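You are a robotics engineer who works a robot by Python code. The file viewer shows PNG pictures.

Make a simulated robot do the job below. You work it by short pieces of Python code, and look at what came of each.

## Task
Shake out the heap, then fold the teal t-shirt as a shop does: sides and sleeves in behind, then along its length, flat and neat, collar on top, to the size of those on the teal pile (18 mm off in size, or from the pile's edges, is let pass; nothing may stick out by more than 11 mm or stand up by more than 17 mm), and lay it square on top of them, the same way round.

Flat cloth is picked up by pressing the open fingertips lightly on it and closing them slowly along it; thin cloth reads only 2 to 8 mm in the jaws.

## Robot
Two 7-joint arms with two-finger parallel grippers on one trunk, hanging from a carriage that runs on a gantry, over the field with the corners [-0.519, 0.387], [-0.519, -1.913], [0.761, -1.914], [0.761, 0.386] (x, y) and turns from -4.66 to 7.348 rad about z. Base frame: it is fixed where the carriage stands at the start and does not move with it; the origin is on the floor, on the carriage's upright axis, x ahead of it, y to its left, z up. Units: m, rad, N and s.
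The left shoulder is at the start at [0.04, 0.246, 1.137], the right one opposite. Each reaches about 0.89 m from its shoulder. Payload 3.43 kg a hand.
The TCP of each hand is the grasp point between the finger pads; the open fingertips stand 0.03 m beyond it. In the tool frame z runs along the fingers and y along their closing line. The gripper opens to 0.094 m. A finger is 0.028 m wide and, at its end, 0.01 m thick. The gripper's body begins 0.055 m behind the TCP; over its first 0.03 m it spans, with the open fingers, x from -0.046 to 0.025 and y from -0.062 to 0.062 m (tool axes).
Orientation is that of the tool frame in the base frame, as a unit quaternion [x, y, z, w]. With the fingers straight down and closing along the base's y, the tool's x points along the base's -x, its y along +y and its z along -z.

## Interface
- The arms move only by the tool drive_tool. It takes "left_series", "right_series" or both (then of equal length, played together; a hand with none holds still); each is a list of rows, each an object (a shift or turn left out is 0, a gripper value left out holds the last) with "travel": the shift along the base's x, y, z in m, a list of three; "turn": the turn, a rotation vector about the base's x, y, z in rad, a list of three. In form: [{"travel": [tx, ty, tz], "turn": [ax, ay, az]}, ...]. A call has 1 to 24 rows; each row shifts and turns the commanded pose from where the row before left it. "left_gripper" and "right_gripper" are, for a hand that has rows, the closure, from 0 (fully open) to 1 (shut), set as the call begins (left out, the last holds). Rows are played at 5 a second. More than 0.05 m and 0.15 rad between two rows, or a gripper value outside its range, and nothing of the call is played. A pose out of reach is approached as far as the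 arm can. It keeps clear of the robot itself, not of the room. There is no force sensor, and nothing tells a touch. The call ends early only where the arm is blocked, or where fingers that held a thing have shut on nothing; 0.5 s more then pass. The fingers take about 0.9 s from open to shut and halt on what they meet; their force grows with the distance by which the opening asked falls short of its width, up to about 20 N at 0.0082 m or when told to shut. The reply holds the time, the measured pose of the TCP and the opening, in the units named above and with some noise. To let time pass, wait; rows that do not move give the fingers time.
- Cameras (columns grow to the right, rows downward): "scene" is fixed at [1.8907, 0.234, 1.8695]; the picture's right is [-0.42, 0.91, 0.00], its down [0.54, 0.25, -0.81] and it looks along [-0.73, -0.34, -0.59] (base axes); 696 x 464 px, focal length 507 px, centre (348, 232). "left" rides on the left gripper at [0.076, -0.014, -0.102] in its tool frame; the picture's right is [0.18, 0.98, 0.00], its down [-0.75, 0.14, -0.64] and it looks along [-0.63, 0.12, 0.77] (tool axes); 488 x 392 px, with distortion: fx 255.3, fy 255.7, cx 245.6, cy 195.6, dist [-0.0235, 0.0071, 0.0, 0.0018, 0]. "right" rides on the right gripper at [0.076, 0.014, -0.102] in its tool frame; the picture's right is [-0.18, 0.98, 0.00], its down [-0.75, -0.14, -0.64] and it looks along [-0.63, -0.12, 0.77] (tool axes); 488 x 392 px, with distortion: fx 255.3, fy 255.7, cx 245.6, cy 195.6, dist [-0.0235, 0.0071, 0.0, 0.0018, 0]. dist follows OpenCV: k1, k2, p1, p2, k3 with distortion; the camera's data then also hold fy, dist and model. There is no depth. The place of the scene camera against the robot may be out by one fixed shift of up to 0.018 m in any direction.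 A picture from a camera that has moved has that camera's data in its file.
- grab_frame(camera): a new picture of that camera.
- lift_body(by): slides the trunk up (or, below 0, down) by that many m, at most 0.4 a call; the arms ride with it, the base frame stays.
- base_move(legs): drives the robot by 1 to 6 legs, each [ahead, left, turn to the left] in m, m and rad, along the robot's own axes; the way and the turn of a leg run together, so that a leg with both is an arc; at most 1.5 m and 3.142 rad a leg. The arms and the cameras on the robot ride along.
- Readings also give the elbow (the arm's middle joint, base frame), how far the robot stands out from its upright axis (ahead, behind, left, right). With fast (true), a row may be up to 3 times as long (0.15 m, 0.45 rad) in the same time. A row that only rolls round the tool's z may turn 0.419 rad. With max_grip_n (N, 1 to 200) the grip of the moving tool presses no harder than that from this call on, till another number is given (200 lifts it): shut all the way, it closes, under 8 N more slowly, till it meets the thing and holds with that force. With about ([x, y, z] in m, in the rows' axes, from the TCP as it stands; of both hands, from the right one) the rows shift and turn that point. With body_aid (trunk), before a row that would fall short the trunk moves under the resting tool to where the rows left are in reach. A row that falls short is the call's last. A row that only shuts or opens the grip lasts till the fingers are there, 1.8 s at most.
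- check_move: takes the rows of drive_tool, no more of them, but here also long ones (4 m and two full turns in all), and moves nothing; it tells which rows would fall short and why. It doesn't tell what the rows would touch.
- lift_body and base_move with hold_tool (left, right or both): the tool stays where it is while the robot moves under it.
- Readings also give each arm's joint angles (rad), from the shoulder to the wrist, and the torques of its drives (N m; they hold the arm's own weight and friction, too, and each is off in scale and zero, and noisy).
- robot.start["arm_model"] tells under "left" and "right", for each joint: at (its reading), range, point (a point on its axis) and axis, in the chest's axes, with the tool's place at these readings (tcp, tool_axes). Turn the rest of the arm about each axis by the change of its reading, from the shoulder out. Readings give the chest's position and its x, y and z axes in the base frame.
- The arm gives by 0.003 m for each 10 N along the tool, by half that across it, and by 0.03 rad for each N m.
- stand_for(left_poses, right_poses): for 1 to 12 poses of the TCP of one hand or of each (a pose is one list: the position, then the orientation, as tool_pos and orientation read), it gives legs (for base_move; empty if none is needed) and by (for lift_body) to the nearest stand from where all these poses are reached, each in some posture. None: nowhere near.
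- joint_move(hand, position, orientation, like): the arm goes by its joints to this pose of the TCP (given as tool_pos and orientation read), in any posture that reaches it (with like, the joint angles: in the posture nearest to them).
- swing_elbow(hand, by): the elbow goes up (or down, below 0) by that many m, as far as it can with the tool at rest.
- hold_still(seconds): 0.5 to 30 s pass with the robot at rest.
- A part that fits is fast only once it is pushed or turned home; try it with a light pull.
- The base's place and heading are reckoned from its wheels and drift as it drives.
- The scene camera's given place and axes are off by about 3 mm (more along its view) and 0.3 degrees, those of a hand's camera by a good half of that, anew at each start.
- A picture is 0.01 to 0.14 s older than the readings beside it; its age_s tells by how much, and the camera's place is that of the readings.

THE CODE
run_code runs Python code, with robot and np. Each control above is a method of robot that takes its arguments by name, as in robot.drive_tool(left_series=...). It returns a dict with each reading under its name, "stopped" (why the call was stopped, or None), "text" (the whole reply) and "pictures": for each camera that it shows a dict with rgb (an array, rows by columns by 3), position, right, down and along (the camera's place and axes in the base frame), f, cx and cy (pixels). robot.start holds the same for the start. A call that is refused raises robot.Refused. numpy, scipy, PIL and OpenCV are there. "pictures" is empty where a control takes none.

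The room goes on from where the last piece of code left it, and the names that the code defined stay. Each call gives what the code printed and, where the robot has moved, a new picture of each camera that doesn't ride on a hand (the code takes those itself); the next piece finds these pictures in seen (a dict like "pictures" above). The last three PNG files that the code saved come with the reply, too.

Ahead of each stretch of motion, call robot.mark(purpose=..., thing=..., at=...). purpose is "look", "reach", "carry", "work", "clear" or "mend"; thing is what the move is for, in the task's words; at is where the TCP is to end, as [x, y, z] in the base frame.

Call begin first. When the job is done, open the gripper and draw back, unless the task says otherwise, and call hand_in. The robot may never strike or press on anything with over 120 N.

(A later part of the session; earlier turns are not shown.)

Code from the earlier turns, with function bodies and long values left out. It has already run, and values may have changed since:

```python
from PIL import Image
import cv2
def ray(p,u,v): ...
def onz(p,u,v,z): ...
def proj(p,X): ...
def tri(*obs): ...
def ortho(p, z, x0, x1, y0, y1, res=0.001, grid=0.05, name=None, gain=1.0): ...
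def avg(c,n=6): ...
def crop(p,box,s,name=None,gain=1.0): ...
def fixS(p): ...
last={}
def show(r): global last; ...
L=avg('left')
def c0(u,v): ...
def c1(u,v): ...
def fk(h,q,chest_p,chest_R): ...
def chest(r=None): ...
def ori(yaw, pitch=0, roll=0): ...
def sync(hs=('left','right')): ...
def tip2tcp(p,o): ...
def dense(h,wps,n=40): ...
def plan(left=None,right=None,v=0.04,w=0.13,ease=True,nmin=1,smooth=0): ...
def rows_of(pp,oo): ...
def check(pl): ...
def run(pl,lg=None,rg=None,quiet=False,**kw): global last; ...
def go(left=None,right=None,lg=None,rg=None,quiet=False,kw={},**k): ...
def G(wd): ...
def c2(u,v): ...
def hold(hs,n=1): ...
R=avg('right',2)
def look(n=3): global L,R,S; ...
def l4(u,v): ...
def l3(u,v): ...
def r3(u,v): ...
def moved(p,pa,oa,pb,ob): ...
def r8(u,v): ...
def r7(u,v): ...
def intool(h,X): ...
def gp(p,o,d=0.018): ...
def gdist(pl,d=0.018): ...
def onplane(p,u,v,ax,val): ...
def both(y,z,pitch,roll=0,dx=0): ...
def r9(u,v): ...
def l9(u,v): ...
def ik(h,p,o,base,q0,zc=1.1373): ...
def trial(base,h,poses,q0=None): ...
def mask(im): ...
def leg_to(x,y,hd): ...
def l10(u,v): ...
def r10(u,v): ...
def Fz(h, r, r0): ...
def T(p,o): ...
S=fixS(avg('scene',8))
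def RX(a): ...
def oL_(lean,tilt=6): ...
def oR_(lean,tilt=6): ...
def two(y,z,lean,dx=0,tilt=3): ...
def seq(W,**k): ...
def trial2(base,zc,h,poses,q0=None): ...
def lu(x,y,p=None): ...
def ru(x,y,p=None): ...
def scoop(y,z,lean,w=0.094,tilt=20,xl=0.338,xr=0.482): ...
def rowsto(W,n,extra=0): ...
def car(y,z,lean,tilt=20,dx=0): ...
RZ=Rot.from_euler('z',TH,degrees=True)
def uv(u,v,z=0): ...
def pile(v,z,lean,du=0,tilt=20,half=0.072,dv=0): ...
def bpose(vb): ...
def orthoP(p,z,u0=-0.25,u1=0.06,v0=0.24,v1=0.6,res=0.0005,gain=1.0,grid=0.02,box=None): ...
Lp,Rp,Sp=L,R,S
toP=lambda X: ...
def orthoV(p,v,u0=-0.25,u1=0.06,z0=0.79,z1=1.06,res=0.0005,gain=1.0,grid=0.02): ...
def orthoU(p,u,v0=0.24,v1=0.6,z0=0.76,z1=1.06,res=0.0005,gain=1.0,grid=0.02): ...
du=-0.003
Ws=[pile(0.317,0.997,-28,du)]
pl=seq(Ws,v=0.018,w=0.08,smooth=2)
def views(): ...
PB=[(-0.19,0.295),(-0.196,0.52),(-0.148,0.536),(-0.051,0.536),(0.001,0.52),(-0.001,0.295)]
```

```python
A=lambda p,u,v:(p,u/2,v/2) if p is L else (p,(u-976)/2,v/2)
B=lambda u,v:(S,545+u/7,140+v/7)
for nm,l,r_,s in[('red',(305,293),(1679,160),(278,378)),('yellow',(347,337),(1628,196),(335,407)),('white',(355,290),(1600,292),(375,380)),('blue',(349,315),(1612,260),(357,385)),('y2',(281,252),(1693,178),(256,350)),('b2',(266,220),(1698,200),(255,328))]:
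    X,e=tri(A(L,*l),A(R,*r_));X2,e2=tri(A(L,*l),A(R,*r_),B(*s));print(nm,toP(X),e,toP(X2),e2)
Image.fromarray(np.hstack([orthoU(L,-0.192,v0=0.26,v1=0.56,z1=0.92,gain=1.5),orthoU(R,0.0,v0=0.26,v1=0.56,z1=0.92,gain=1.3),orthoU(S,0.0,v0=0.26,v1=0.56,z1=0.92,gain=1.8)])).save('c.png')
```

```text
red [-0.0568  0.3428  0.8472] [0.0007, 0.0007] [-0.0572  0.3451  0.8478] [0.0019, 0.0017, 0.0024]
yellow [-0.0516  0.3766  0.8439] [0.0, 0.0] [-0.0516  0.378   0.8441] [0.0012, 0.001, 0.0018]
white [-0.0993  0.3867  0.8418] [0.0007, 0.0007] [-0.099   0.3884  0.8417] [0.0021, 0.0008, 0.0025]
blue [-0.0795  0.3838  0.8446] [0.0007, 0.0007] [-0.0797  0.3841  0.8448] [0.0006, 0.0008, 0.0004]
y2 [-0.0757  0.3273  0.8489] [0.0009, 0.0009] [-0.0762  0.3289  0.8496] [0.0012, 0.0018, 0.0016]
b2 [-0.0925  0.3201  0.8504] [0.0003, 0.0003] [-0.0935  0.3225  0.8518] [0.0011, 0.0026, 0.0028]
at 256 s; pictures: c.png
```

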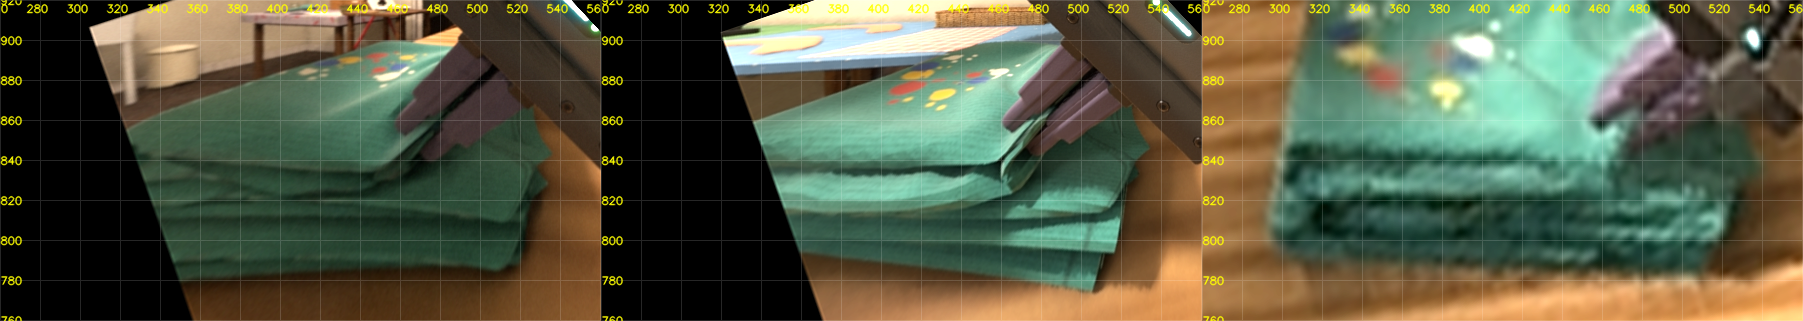

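```python
W1=pile(0.469,0.840,-45,du)
Wd=[pile(0.495,0.840,-43,du),pile(0.52,0.839,-37,du),pile(0.548,0.841,-30,du),pile(0.562,0.87,-24,du),pile(0.53,0.95,-16,du,tilt=14),pile(0.44,1.03,-6,du,tilt=9)]
for i,h in enumerate(('left','right')):
    q=np.array(last[h+'_joint angles'])
    for W in [W1]+Wd:
        q,e,pts=ik(h,W[i][0],W[i][1],bpose(0.025),q,1.1375);print(h,e.round(4),q.round(2),np.array(pts).round(3)[5].tolist())
c=check(seq([W1]+Wd,v=0.03))
```

```text
left 0.0 [ 1.76  0.21 -2.25  1.21 -1.14  1.23  1.1 ] [-0.141, 0.647, 0.986]
left 0.0 [ 1.77  0.14 -2.34  1.1  -1.09  1.31  1.07] [-0.138, 0.668, 0.991]
left 0.0 [ 1.78  0.15 -2.32  1.08 -1.07  1.23  1.07] [-0.137, 0.676, 1.004]
left 0.0 [ 1.8   0.16 -2.29  1.06 -1.04  1.13  1.07] [-0.135, 0.683, 1.02]
left 0.0 [ 1.86  0.21 -2.22  1.14 -1.03  1.03  1.09] [-0.136, 0.678, 1.059]
left 0.0 [ 2.08  0.31 -2.12  1.45 -1.11  0.87  1.21] [-0.124, 0.618, 1.155]
left 0.0001 [ 2.31  0.47 -1.93  1.91 -1.18  0.73  1.5 ] [-0.126, 0.49, 1.246]
right 0.0 [ 1.77  0.2  -2.25  1.21 -1.11  1.24  1.13] [0.149, 0.599, 0.986]
right 0.0 [ 1.78  0.13 -2.33  1.11 -1.07  1.31  1.1 ] [0.153, 0.619, 0.991]
right 0.0 [ 1.79  0.14 -2.32  1.08 -1.04  1.23  1.1 ] [0.154, 0.628, 1.004]
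right 0.0 [ 1.8   0.15 -2.29  1.07 -1.01  1.14  1.1 ] [0.155, 0.634, 1.02]
right 0.0 [ 1.87  0.2  -2.23  1.15 -1.01  1.04  1.12] [0.154, 0.629, 1.059]
right 0.0 [ 2.08  0.3  -2.13  1.45 -1.09  0.88  1.23] [0.123, 0.576, 1.155]
right 0.0001 [ 2.31  0.46 -1.94  1.9  -1.16  0.74  1.52] [0.084, 0.455, 1.246]
CHECK 13 rows: every row is in reach
at 260 s; pictures: scene
```

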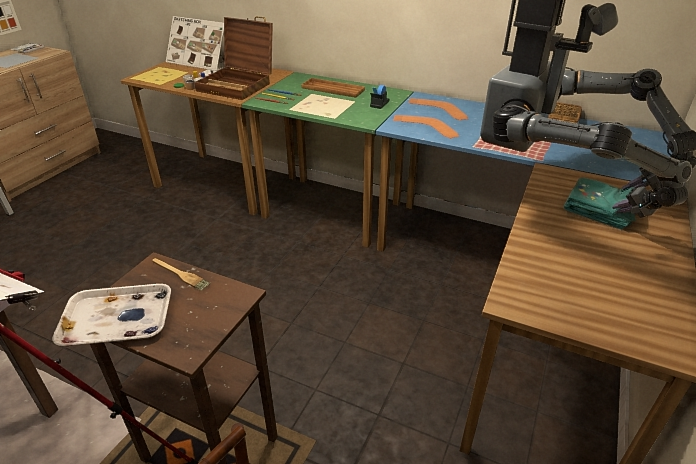

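```python
run(rowsto(W1,2),quiet=True)
Wd=[pile(0.495,0.840,-42,du),pile(0.52,0.839,-35,du),pile(0.550,0.841,-26,du)]
robot.mark(purpose='clear',thing='teal t-shirt',at=[float(x) for x in Wd[-1][1][0]])
run(hold(['left','right'],2),lg=G(0.028),rg=G(0.028),quiet=True)
print(last['left_grip_width'],last['right_grip_width'])
run(seq(Wd,v=0.012,w=0.06,smooth=2))
look(3);views()
Image.fromarray(np.hstack([orthoP(p,0.832,gain=g,box=PB) for p,g in((L,1.4),(R,1.3),(S,1.8))])).save('c.png')
```

```text
0.0275 0.0275
t 268.1 stopped None
left [-0.0864  0.5854  0.8668] [ 0.043  0.96  -0.232  0.152] w 0.0275 q [ 1.798  0.215 -2.203  1.131 -1.047  1.002  1.075] elb [-0.321  0.455  1.196]
right [0.0764 0.558  0.8665] [ 0.954 -0.116 -0.187  0.205] w 0.0279 q [ 1.805  0.208 -2.218  1.133 -1.026  1.012  1.091] elb [0.256 0.358 1.197]
base [-0.0933, 0.0421, 1.404] chest [-0.0935, 0.0397, 1.1378]
at 268 s; pictures: scene, a.png, b.png, c.png
```

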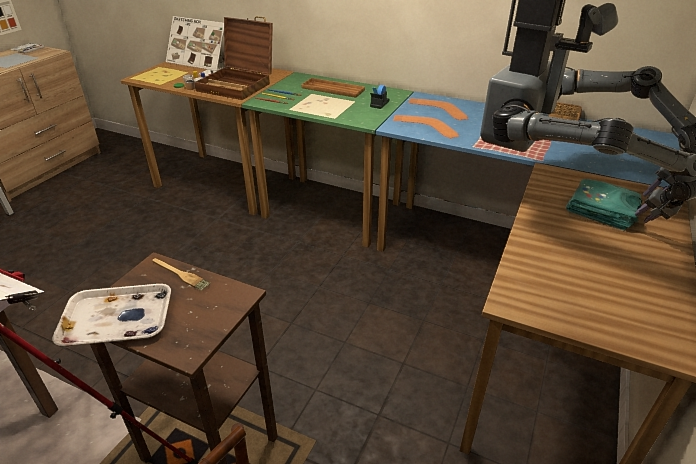

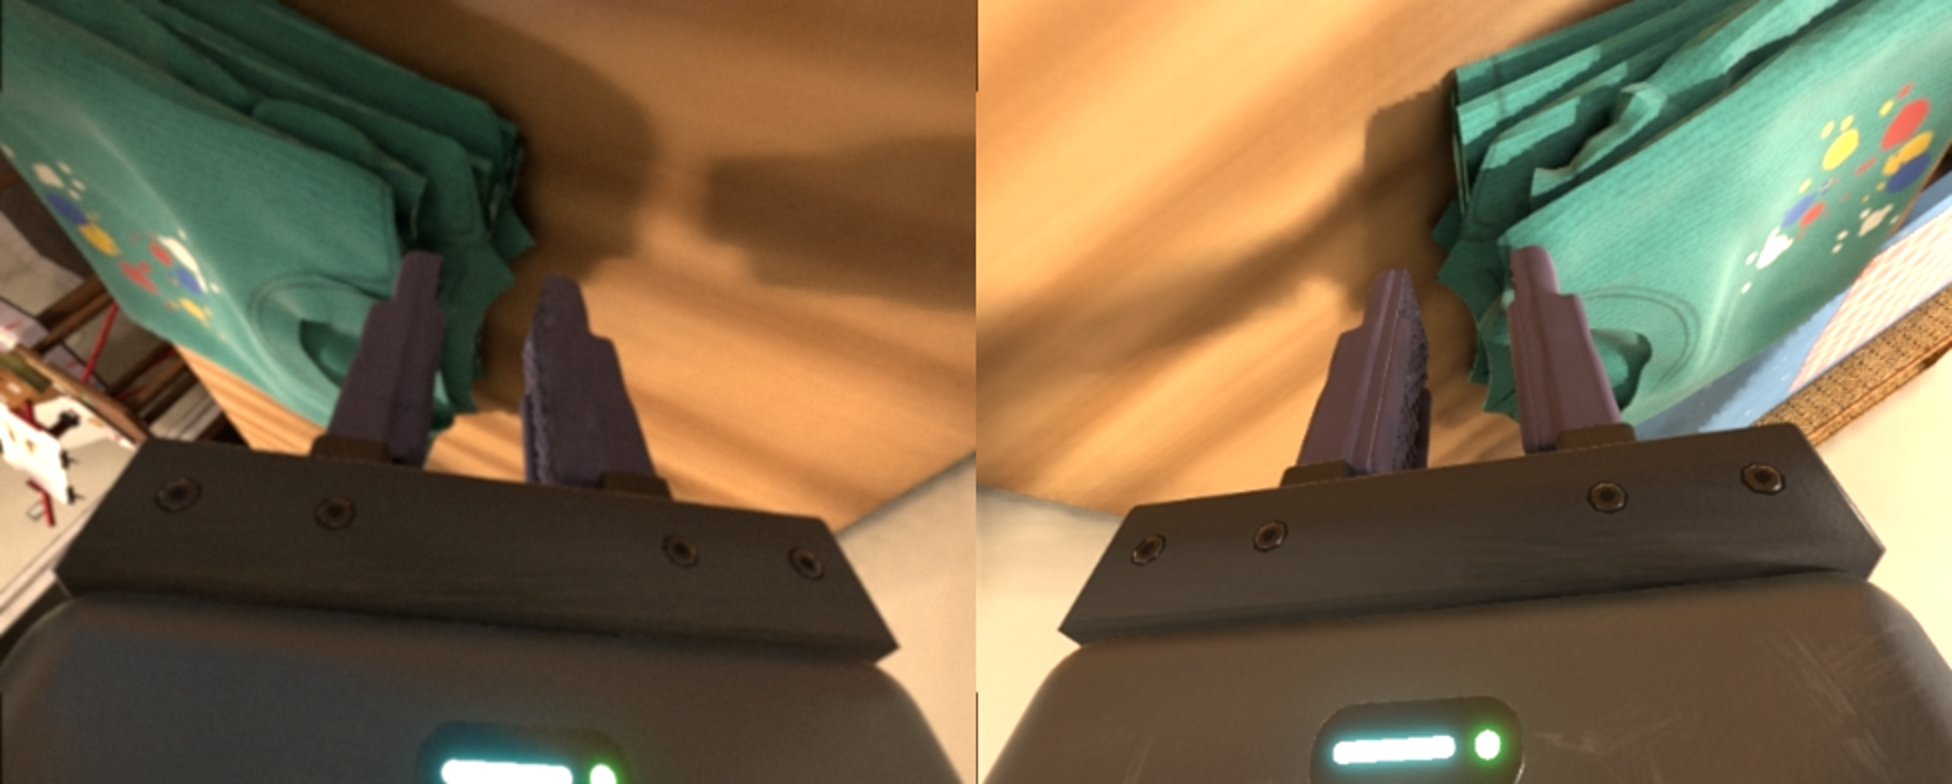

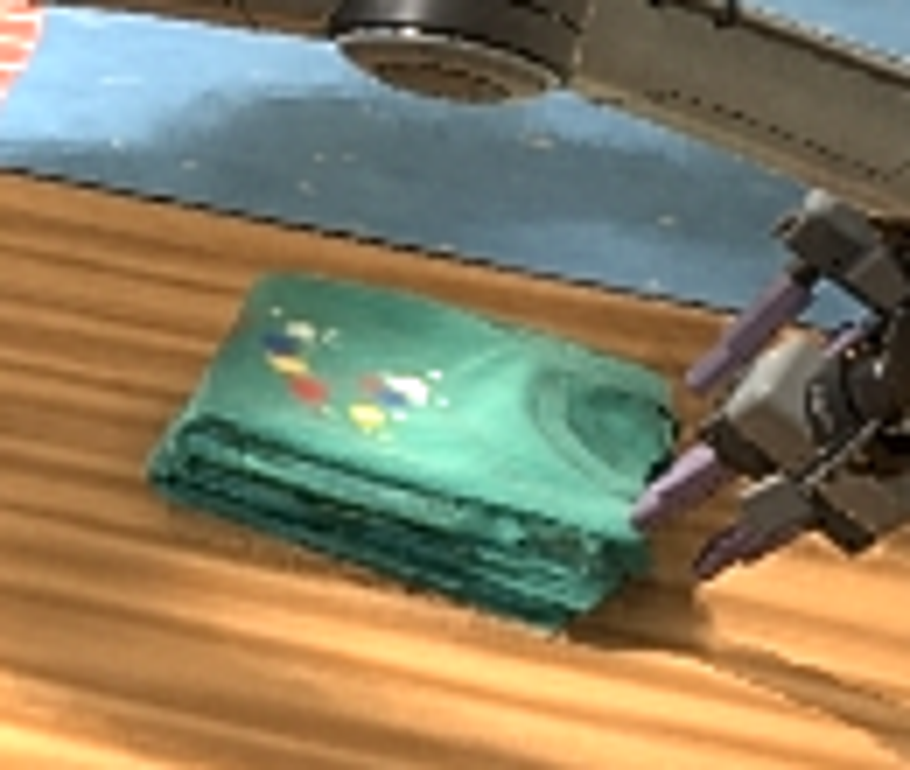

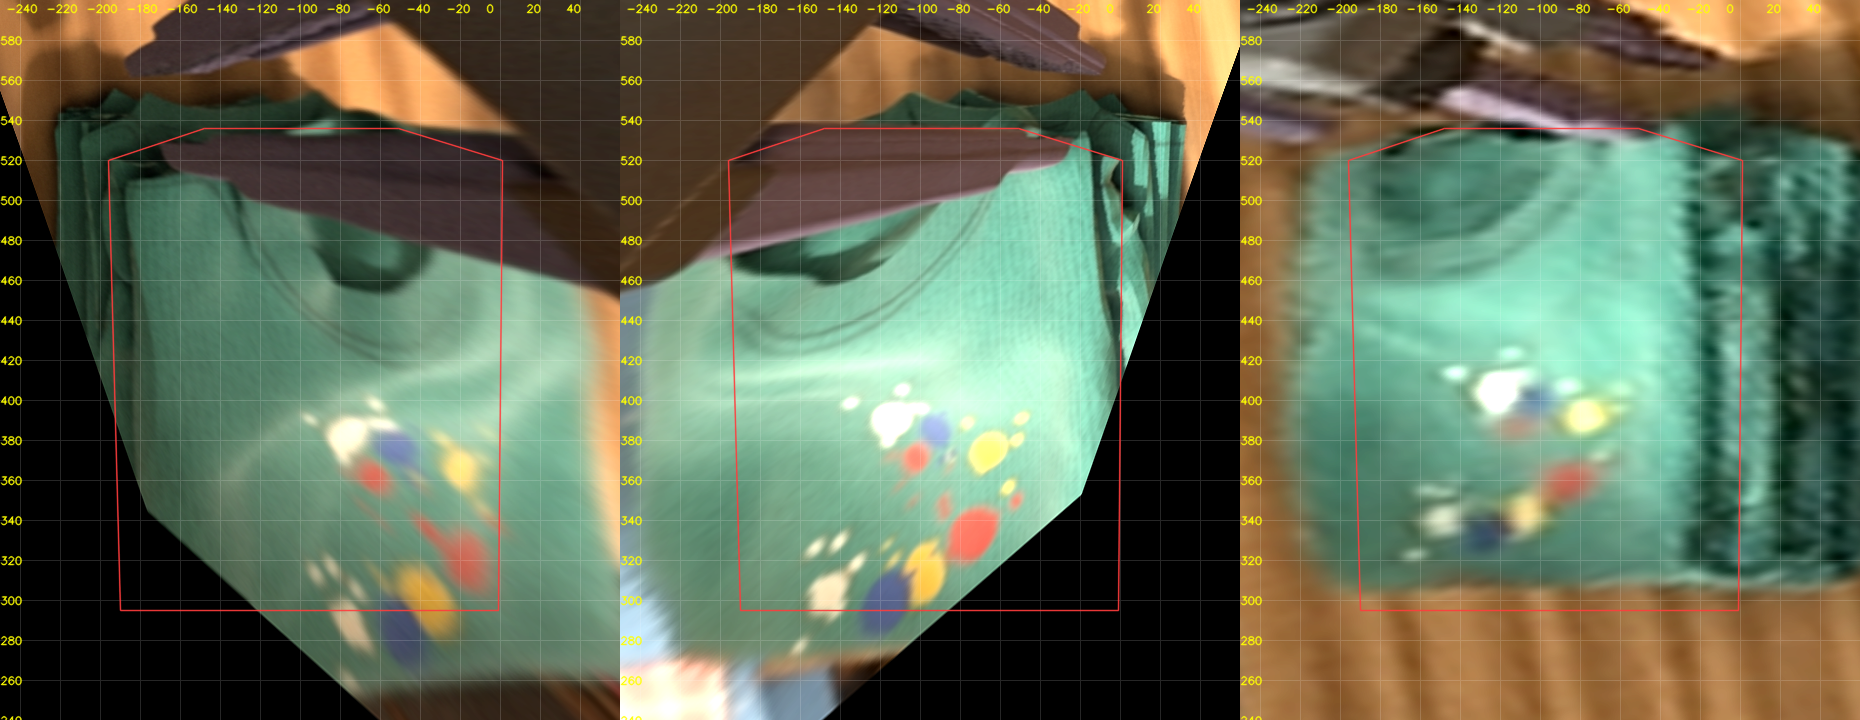

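```python
Lq,Rq,Sq=L,R,S
Wd=[pile(0.556,0.875,-22,du),pile(0.525,0.955,-15,du,tilt=14),pile(0.43,1.02,-5,du,tilt=8)]
robot.mark(purpose='clear',thing='teal t-shirt',at=[float(x) for x in Wd[-1][1][0]])
pl=seq(Wd,v=0.035,w=0.1,smooth=3)
c=check(pl)
if 'every row' in c['text']:
    run(pl,lg=0,rg=0)
    look(4);views()
    Image.fromarray(np.hstack([orthoP(p,0.84,gain=g,box=PB) for p,g in((L,1.4),(R,1.3),(S,1.8))])).save('c.png')
```

```text
CHECK 8 rows: every row is in reach
t 270.1 stopped None
left [-0.1019  0.4569  1.0499] [ 0.081  0.993 -0.049  0.066] w 0.094 q [ 2.262  0.483 -1.874  1.948 -1.218  0.674  1.524] elb [-0.418  0.386  1.33 ]
right [0.0492 0.4314 1.0499] [ 0.993 -0.087 -0.071  0.036] w 0.094 q [ 2.292  0.469 -1.909  1.951 -1.183  0.686  1.543] elb [0.322 0.258 1.337]
base [-0.0933, 0.0421, 1.404] chest [-0.0933, 0.0397, 1.1372]
at 270 s; pictures: scene, a.png, b.png, c.png
```

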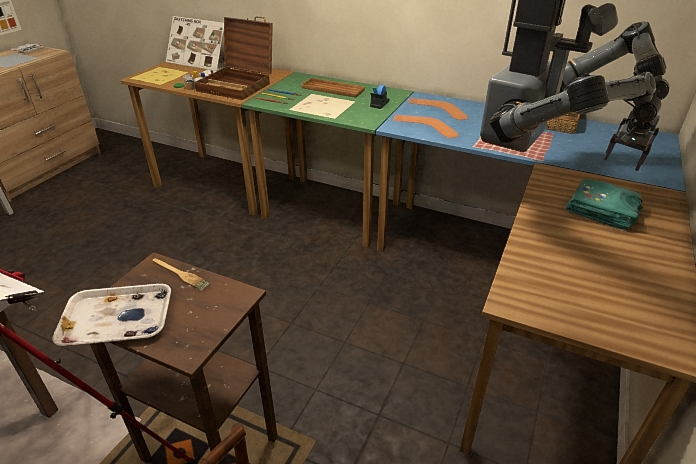

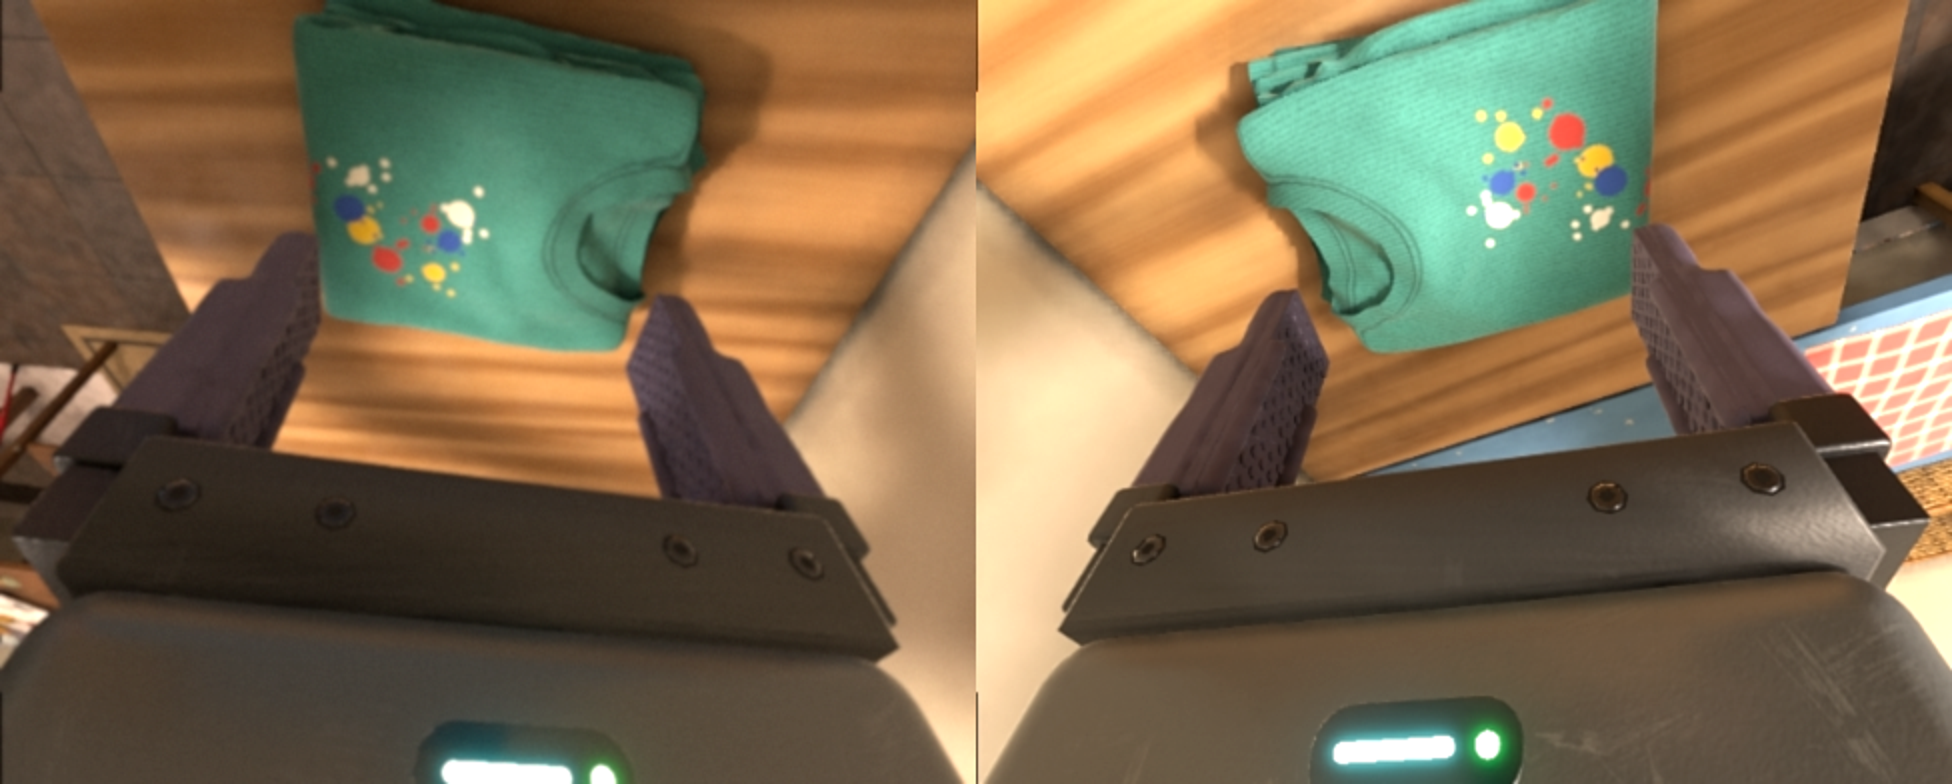

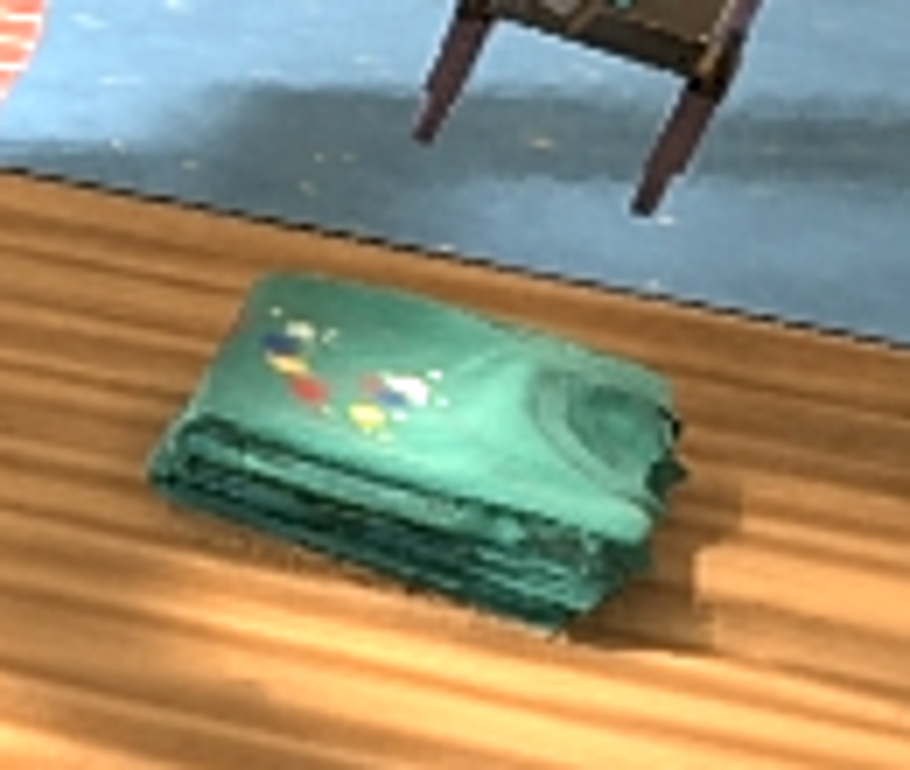

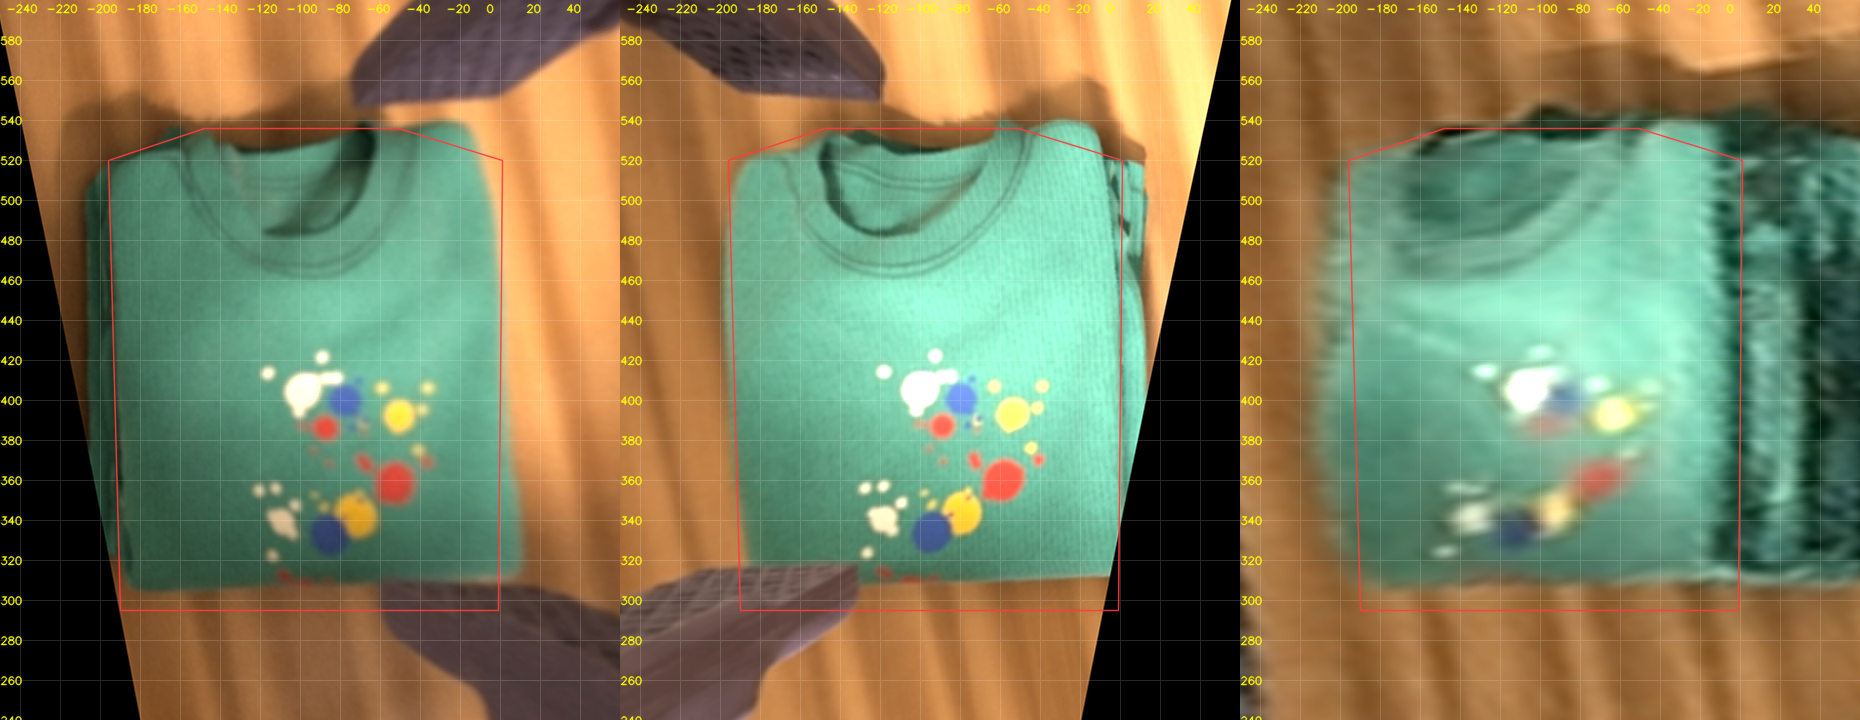

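```python
Lf,Rf,Sf=avg('left',8),avg('right',8),fixS(avg('scene',8))
from scipy.ndimage import gaussian_filter as gf
def warpP(p,z,us,vs):
    U,V=np.meshgrid(us,vs);P=RZ.apply(np.stack([U.ravel(),V.ravel(),np.full(U.size,z)],1));m=proj(p,P).astype(np.float32)
    return cv2.remap(p['rgb'].astype(np.float32),m[:,0].reshape(U.shape),m[:,1].reshape(U.shape),cv2.INTER_CUBIC)
def sweep(L,R,zs=np.arange(0.81,0.875,0.001),win=7,hp=4):
    us=np.arange(-0.22,0.03,0.001);vs=np.arange(0.57,0.28,-0.001);C=[]
    for z in zs:
        a,b=[np.log(warpP(p,z,us,vs).clip(1).mean(2)) for p in(L,R)]
        a=gf(a,0.7)-gf(a,hp);b=gf(b,0.7)-gf(b,hp)
        C.append(gf(a*b,win)/np.sqrt(gf(a*a,win)*gf(b*b,win)+1e-12))
    C=np.array(C);return us,vs,zs[C.argmax(0)],C.max(0)
us,vs,Z,Cm=sweep(Lf,Rf)
print('     ',' '.join('%4d'%round(u*1000) for u in us[20:-15:15]))
for j in range(20,len(vs)-15,15):
    print('%4d '%round(vs[j]*1000),' '.join(('%4d'%round(Z[j,i]*1000) if Cm[j,i]>0.55 else '   .') for i in range(20,len(us)-15,15)))
crop(Lf,(135,0,375,190),6,'a.png',1.4);crop(Rf,(115,0,355,190),6,'b.png',1.2)
Image.fromarray(np.vstack([np.hstack([orthoU(p,u,v0=0.27,v1=0.57,z1=0.90,gain=g) for p,u,g in row]) for row in[[(Lq,-0.192,1.6),(Rq,0.0,1.3),(Sf,0.0,1.8)],[(Lf,-0.192,1.6),(Rf,0.0,1.3),(Sp,0.0,1.8)]]])).save('c.png')
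```

```text
-200 -185 -170 -155 -140 -125 -110  -95  -80  -65  -50  -35  -20   -5   10
 550     .    .    .    .    .    .    .    .    .    .    .    .    .    .    .
 535   856    .    .    .    .  825  818  819  821  873    .    .    .    .  854
 520     .  840    .    .    .  824  822  822  829    .  823    .    .  854    .
 505     .  840    .  830    .    .  836  834    .    .  845    .    .    .    .
 490   843  842    .    .    .    .  842  854  852  849  848    .    .    .    .
 475   844  844    .    .  853  850  847  853  853  852    .    .    .    .    .
 460   845  845    .    .  854  856  856  855  854  853    .    .    .    .    .
 445   819  845    .    .    .  854  855  854    .  849  850    .    .    .    .
 430   821  845    .    .    .  842  842  843  843  846    .    .    .    .    .
 415   822  844    .    .  843  842  842  843  843  843  843  843    .    .    .
 400   854    .    .    .  842  841  841  841  842  843  843  843    .    .    .
 385   853    .    .    .    .  842  841  842  842  843  843  843    .    .    .
 370   853    .    .    .  846  846  845  844  844    .  843  843    .    .    .
 355   852    .    .    .  846  846  846  846  846  846    .    .    .    .    .
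 340   852    .    .    .  849  849  848  847  846  848  848    .    .  850  850
 325     .    .    .    .    .  851  851  849  847  849  849  874    .    .    .
 310     .    .    .    .    .    .  851  867  869  847  847    .    .    .    .
at 270 s; pictures: a.png, b.png, c.png
```

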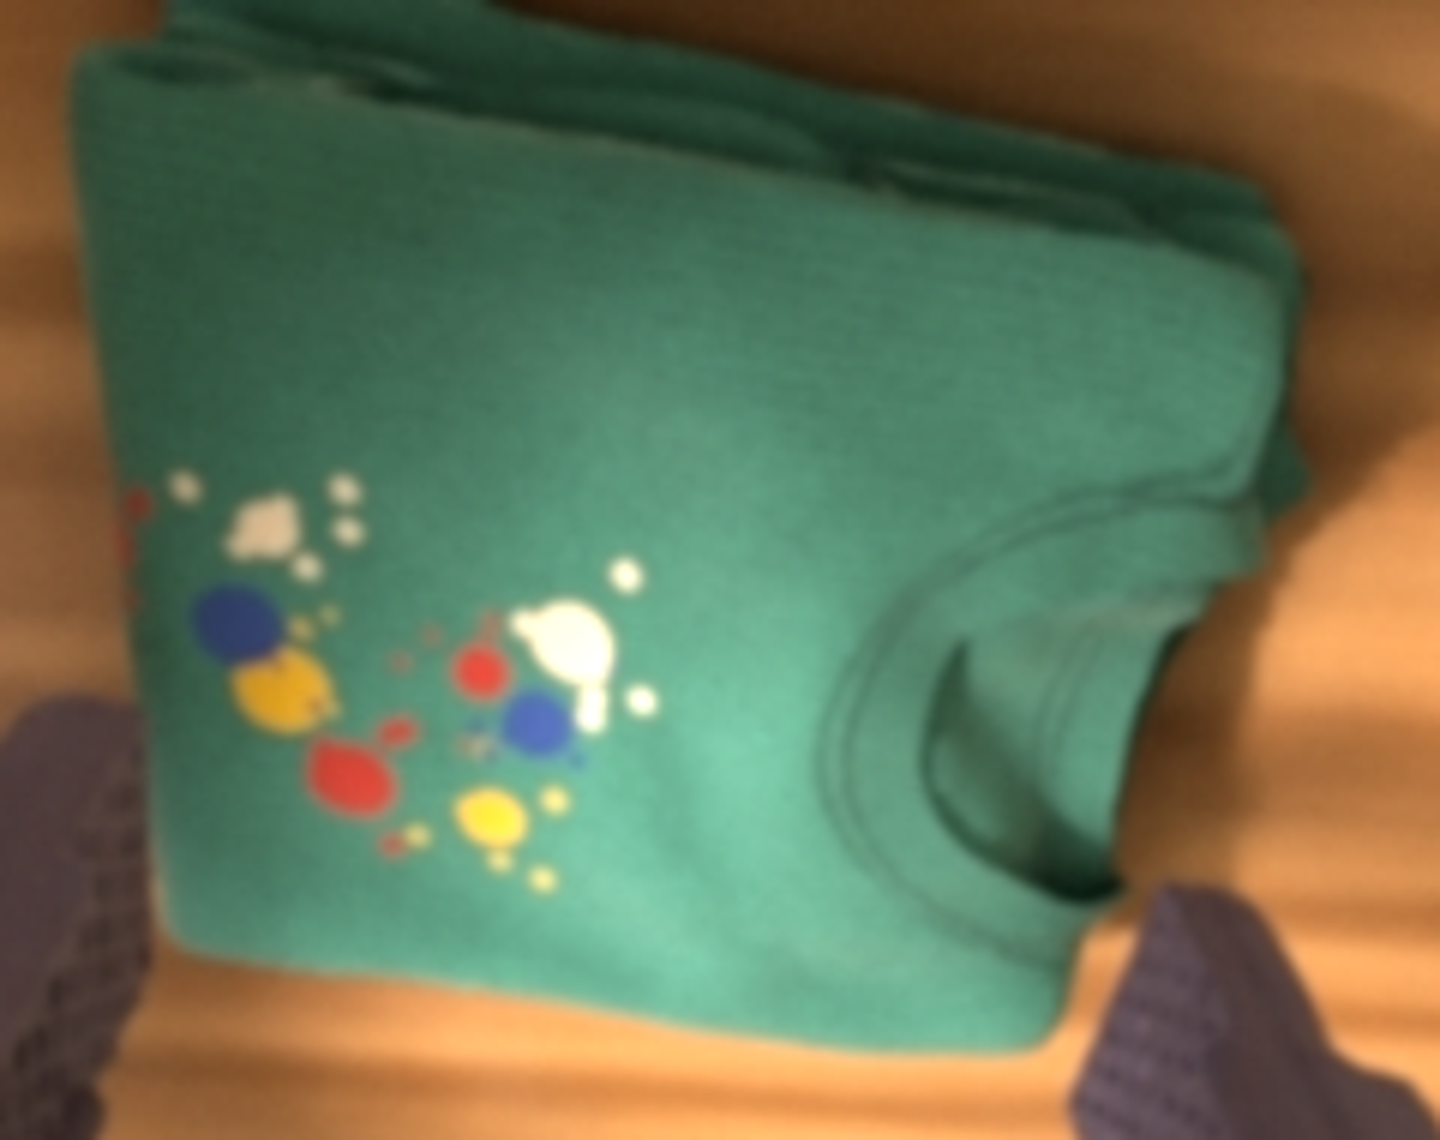

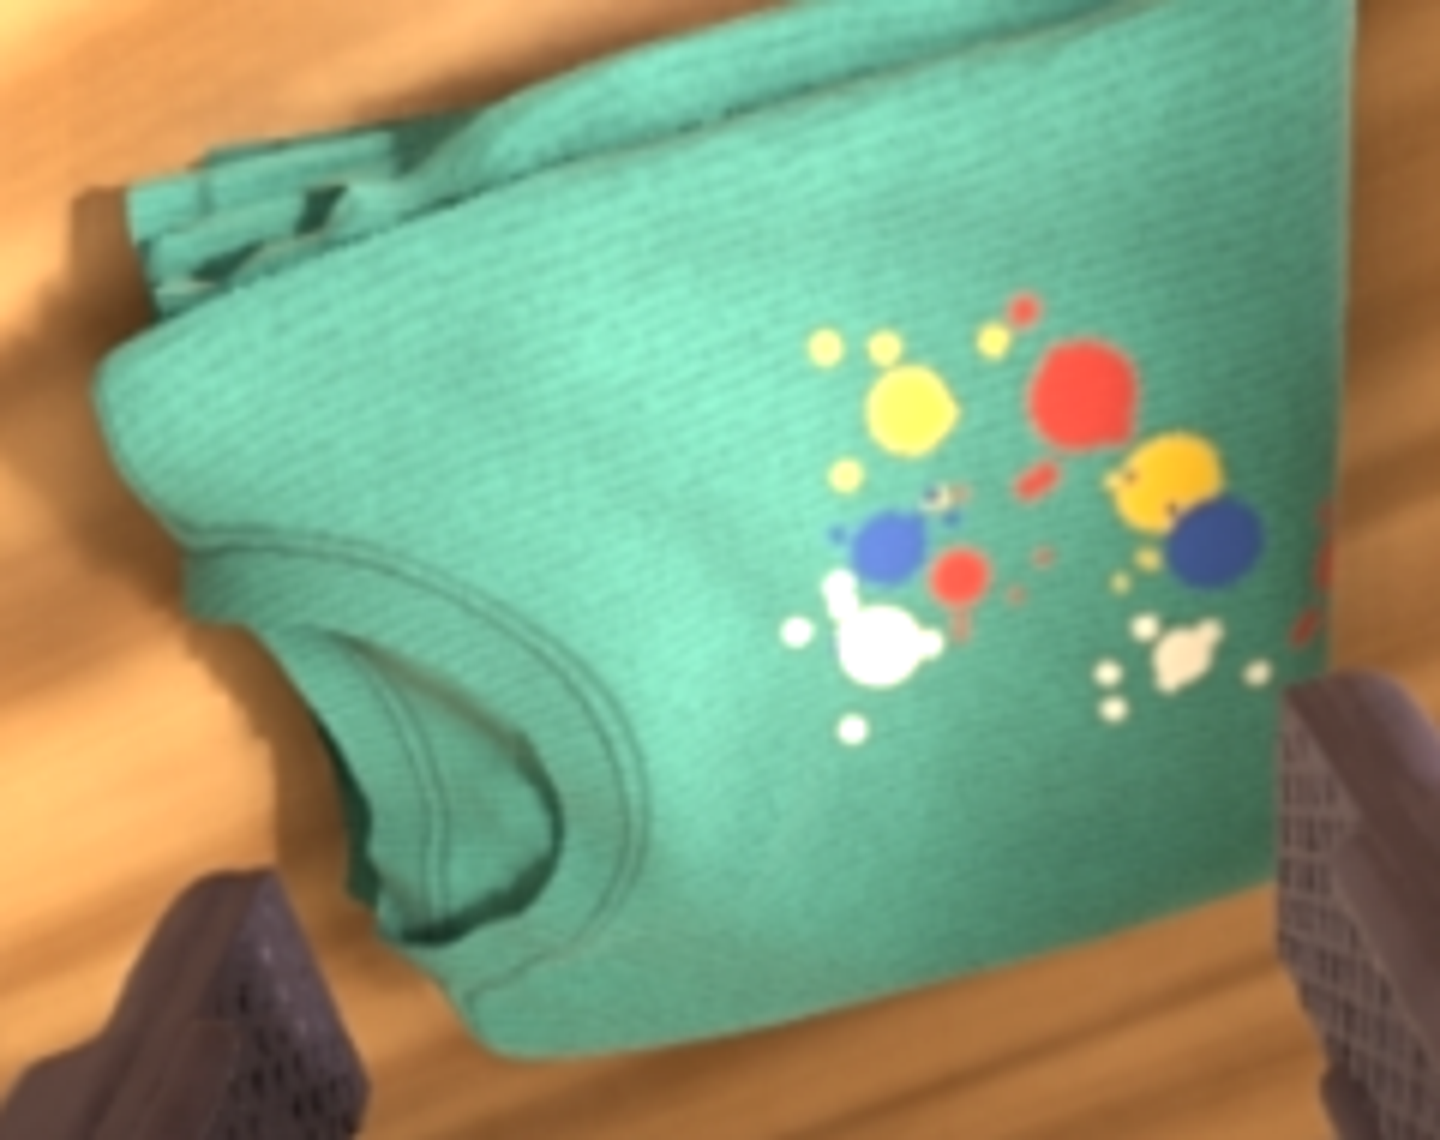

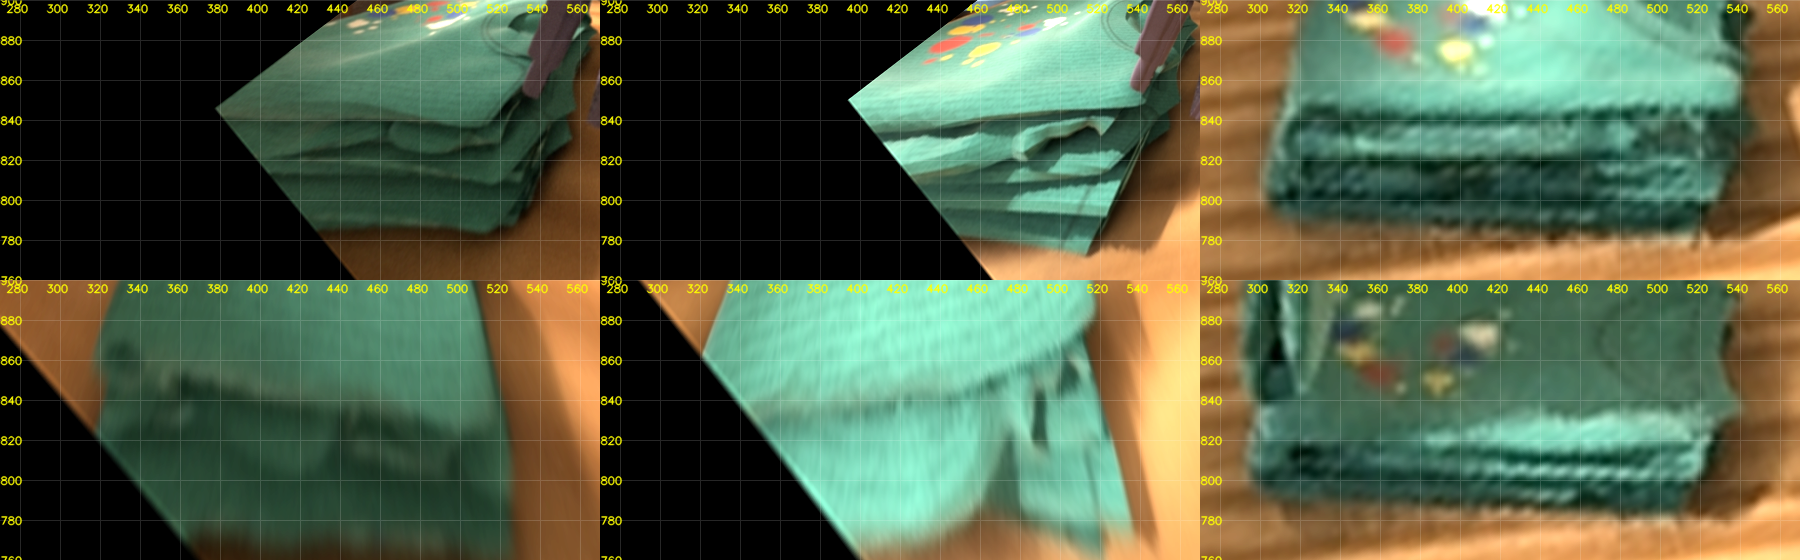

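```python
print('cams',toP(Lf['position']),toP(Rf['position']),toP(Lq['position']),toP(Rq['position']))
Lc=lambda u,v:(Lf,135+u/6-0.42,v/6-0.42)
Rc=lambda u,v:(Rf,115+u/6-0.42,v/6-0.42)
Lo=lambda u,v:(Lq,u/2-0.25,v/2-0.25)
Ro=lambda u,v:(Rq,(u-976)/2-0.25,v/2-0.25)
def t(nm,*o):
    X,e=tri(*o);print(nm,toP(X),e)
t('pile top-shirt left neck pt',Lc(1310,480),Lo(514,278),Ro(1486,410))
t('pile R corner (upper)',Rc(128,190),Ro(1455,69))
t('pile R neck pt',Lo(476,410),Ro(1438,275))
t('my L shoulder',Lc(1280,290),Lo(392,186))
t('my R shoulder',Rc(100,365),Ro(1498,240))
t('my L seam',Lc(1235,470),Rc(470,1000))
t('my R seam',Lc(1075,975),Rc(180,540))
t('my collar front',Lc(925,760),Rc(555,830))
t('R underflap corner',Rc(160,285),Ro(1534,172))
t('R hem corner',Rc(350,185),Ro(1635,86))
for z in(0.815,0.825):print('bulge',z,[toP(onz(*Rc(u,v),z))[:2] for u,v in[(480,110),(600,60),(700,28),(780,3)]])
for z in(0.842,):print('top R edge',z,[toP(onz(*Rc(u,v),z))[:2] for u,v in[(110,350),(240,285),(420,215),(600,150),(800,100),(1000,45),(1130,5)]])
for z in(0.842,):print('top L edge',z,[toP(onz(*Lc(u,v),z))[:2] for u,v in[(80,55),(200,80),(400,105),(600,140),(800,180),(1000,215),(1200,255)]])
for z in(0.835,):print('fold',z,[toP(onz(*Lc(u,v),z))[:2] for u,v in[(72,100),(95,300),(118,500),(138,690),(160,910)]],[toP(onz(*Rc(u,v),z))[:2] for u,v in[(1356,10),(1345,300),(1332,650)]])
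Image.fromarray(np.hstack([orthoP(p,0.79,gain=1.8,box=PB) for p in(Sp,Sf)])).save('c.png')
```

```text
cams [-0.2658  0.4282  1.1407] [0.0663 0.4271 1.141 ] [-0.2887  0.5815  0.9352] [0.0897 0.5814 0.9347]
pile top-shirt left neck pt [-0.1527  0.5468  0.8081] [0.0014, 0.0009, 0.0013]
pile R corner (upper) [0.0091 0.5261 0.7998] [0.0057, 0.0057]
pile R neck pt [-0.0454  0.5479  0.8065] [0.0002, 0.0002]
my L shoulder [-0.1938  0.5158  0.84  ] [0.0007, 0.0007]
my R shoulder [-0.0137  0.5361  0.8358] [0.0001, 0.0001]
my L seam [-0.1651  0.5193  0.8454] [0.0011, 0.0011]
my R seam [-0.0443  0.5358  0.8426] [0.0012, 0.0012]
my collar front [-0.1075  0.4794  0.8699] [0.0001, 0.0001]
R underflap corner [-0.0041  0.5205  0.8308] [0.0014, 0.0014]
R hem corner [0.0021 0.4834 0.8257] [0.0011, 0.0011]
bulge 0.815 [array([0.0049, 0.4593]), array([0.0076, 0.4366]), array([0.0084, 0.4184]), array([0.0091, 0.404 ])]
bulge 0.825 [array([0.0068, 0.4584]), array([0.0094, 0.4363]), array([0.0102, 0.4187]), array([0.0108, 0.4047])]
top R edge 0.842 [array([-0.0103,  0.5311]), array([-0.0057,  0.5049]), array([-0.0023,  0.4713]), array([0.0004, 0.4391]), array([0.0003, 0.4051]), array([0.001 , 0.3716]), array([0.0021, 0.3501])]
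top L edge 0.842 [array([-0.1858,  0.3082]), array([-0.1862,  0.3287]), array([-0.1894,  0.3628]), array([-0.1913,  0.3969]), array([-0.1925,  0.4313]), array([-0.1945,  0.4656]), array([-0.1959,  0.5003])]
fold 0.835 [array([-0.1768,  0.3034]), array([-0.1442,  0.3046]), array([-0.1054,  0.3061]), array([-0.0609,  0.3073]), array([0.0034, 0.3086])] [array([-0.0079,  0.31  ]), array([-0.0541,  0.3082]), array([-0.1282,  0.3053])]
at 270 s; pictures: c.png
```

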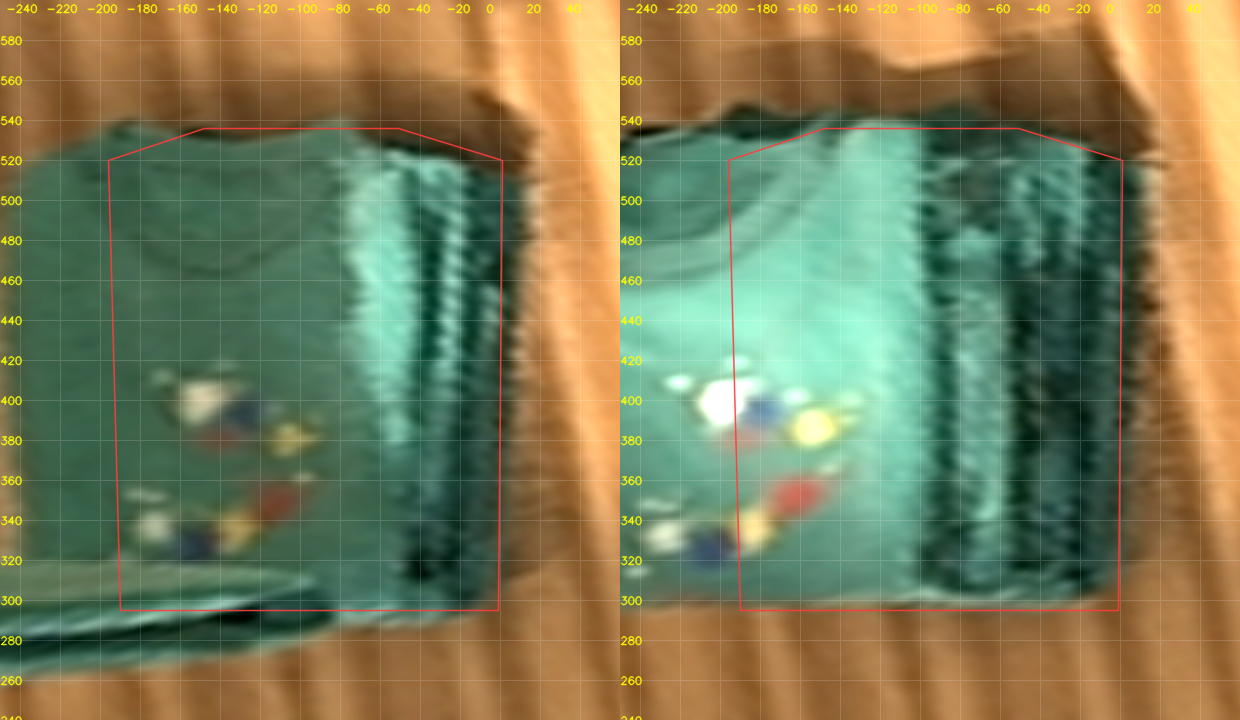

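```python
Wa=[pile(0.455,0.92,-6,-0.008,tilt=22,half=0.04),pile(0.460,0.868,-6,-0.008,tilt=25,half=0.028)]
Wb=[pile(0.460,0.838,-6,-0.008,tilt=25,half=0.028),pile(0.466,0.837,-6,-0.006,tilt=23,half=0.048),pile(0.480,0.835,-6,-0.003,tilt=19,half=0.066),pile(0.492,0.835,-6,0.0,tilt=16,half=0.077)]
Wc=[pile(0.493,0.862,-6,0,tilt=15,half=0.079),pile(0.45,0.93,-5,0,tilt=12,half=0.076),pile(0.41,0.975,-3,0,tilt=8,half=0.072)]
c=check(seq(Wa+Wb+Wc,v=0.02))
c2=check(seq(Wa+Wb[:1],v=0.03))
```

```text
CHECK 23 rows: every row is in reach
CHECK 8 rows: every row is in reach
at 270 s; pictures: scene
```

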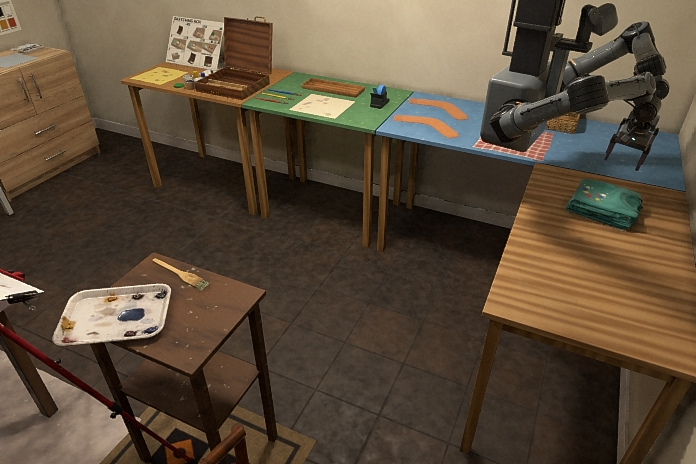

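```python
robot.mark(purpose='reach',thing='teal t-shirt',at=[float(x) for x in Wb[0][1][0]])
run(seq(Wa,v=0.035,w=0.1,smooth=2),lg=1,rg=1,quiet=True)
print(last['left_grip_width'],last['right_grip_width'])
robot.mark(purpose='work',thing='teal t-shirt',at=[float(x) for x in Wb[-1][1][0]])
run(seq(Wb,v=0.009,w=0.06,smooth=1))
look(3);views()
Image.fromarray(np.hstack([orthoP(p,0.838,gain=g,box=[(a,b+0.0085) for a,b in PB]) for p,g in((L,1.4),(R,1.3),(S,1.8))])).save('c.png')
```

```text
0.0 0.0
t 274.8 stopped None
left [-0.0972  0.519   0.8642] [ 0.074  0.986 -0.063  0.138] w 0.0 q [ 1.892  0.496 -2.077  1.785 -0.913  0.379  1.351] elb [-0.415  0.438  1.221]
right [0.0717 0.4905 0.8635] [ 0.985 -0.089 -0.144  0.041] w 0.0 q [ 1.899  0.499 -2.091  1.787 -0.911  0.386  1.342] elb [0.342  0.3099 1.223 ]
base [-0.0933, 0.0421, 1.404] chest [-0.0932, 0.0396, 1.1372]
at 278 s; pictures: scene, a.png, b.png, c.png
```

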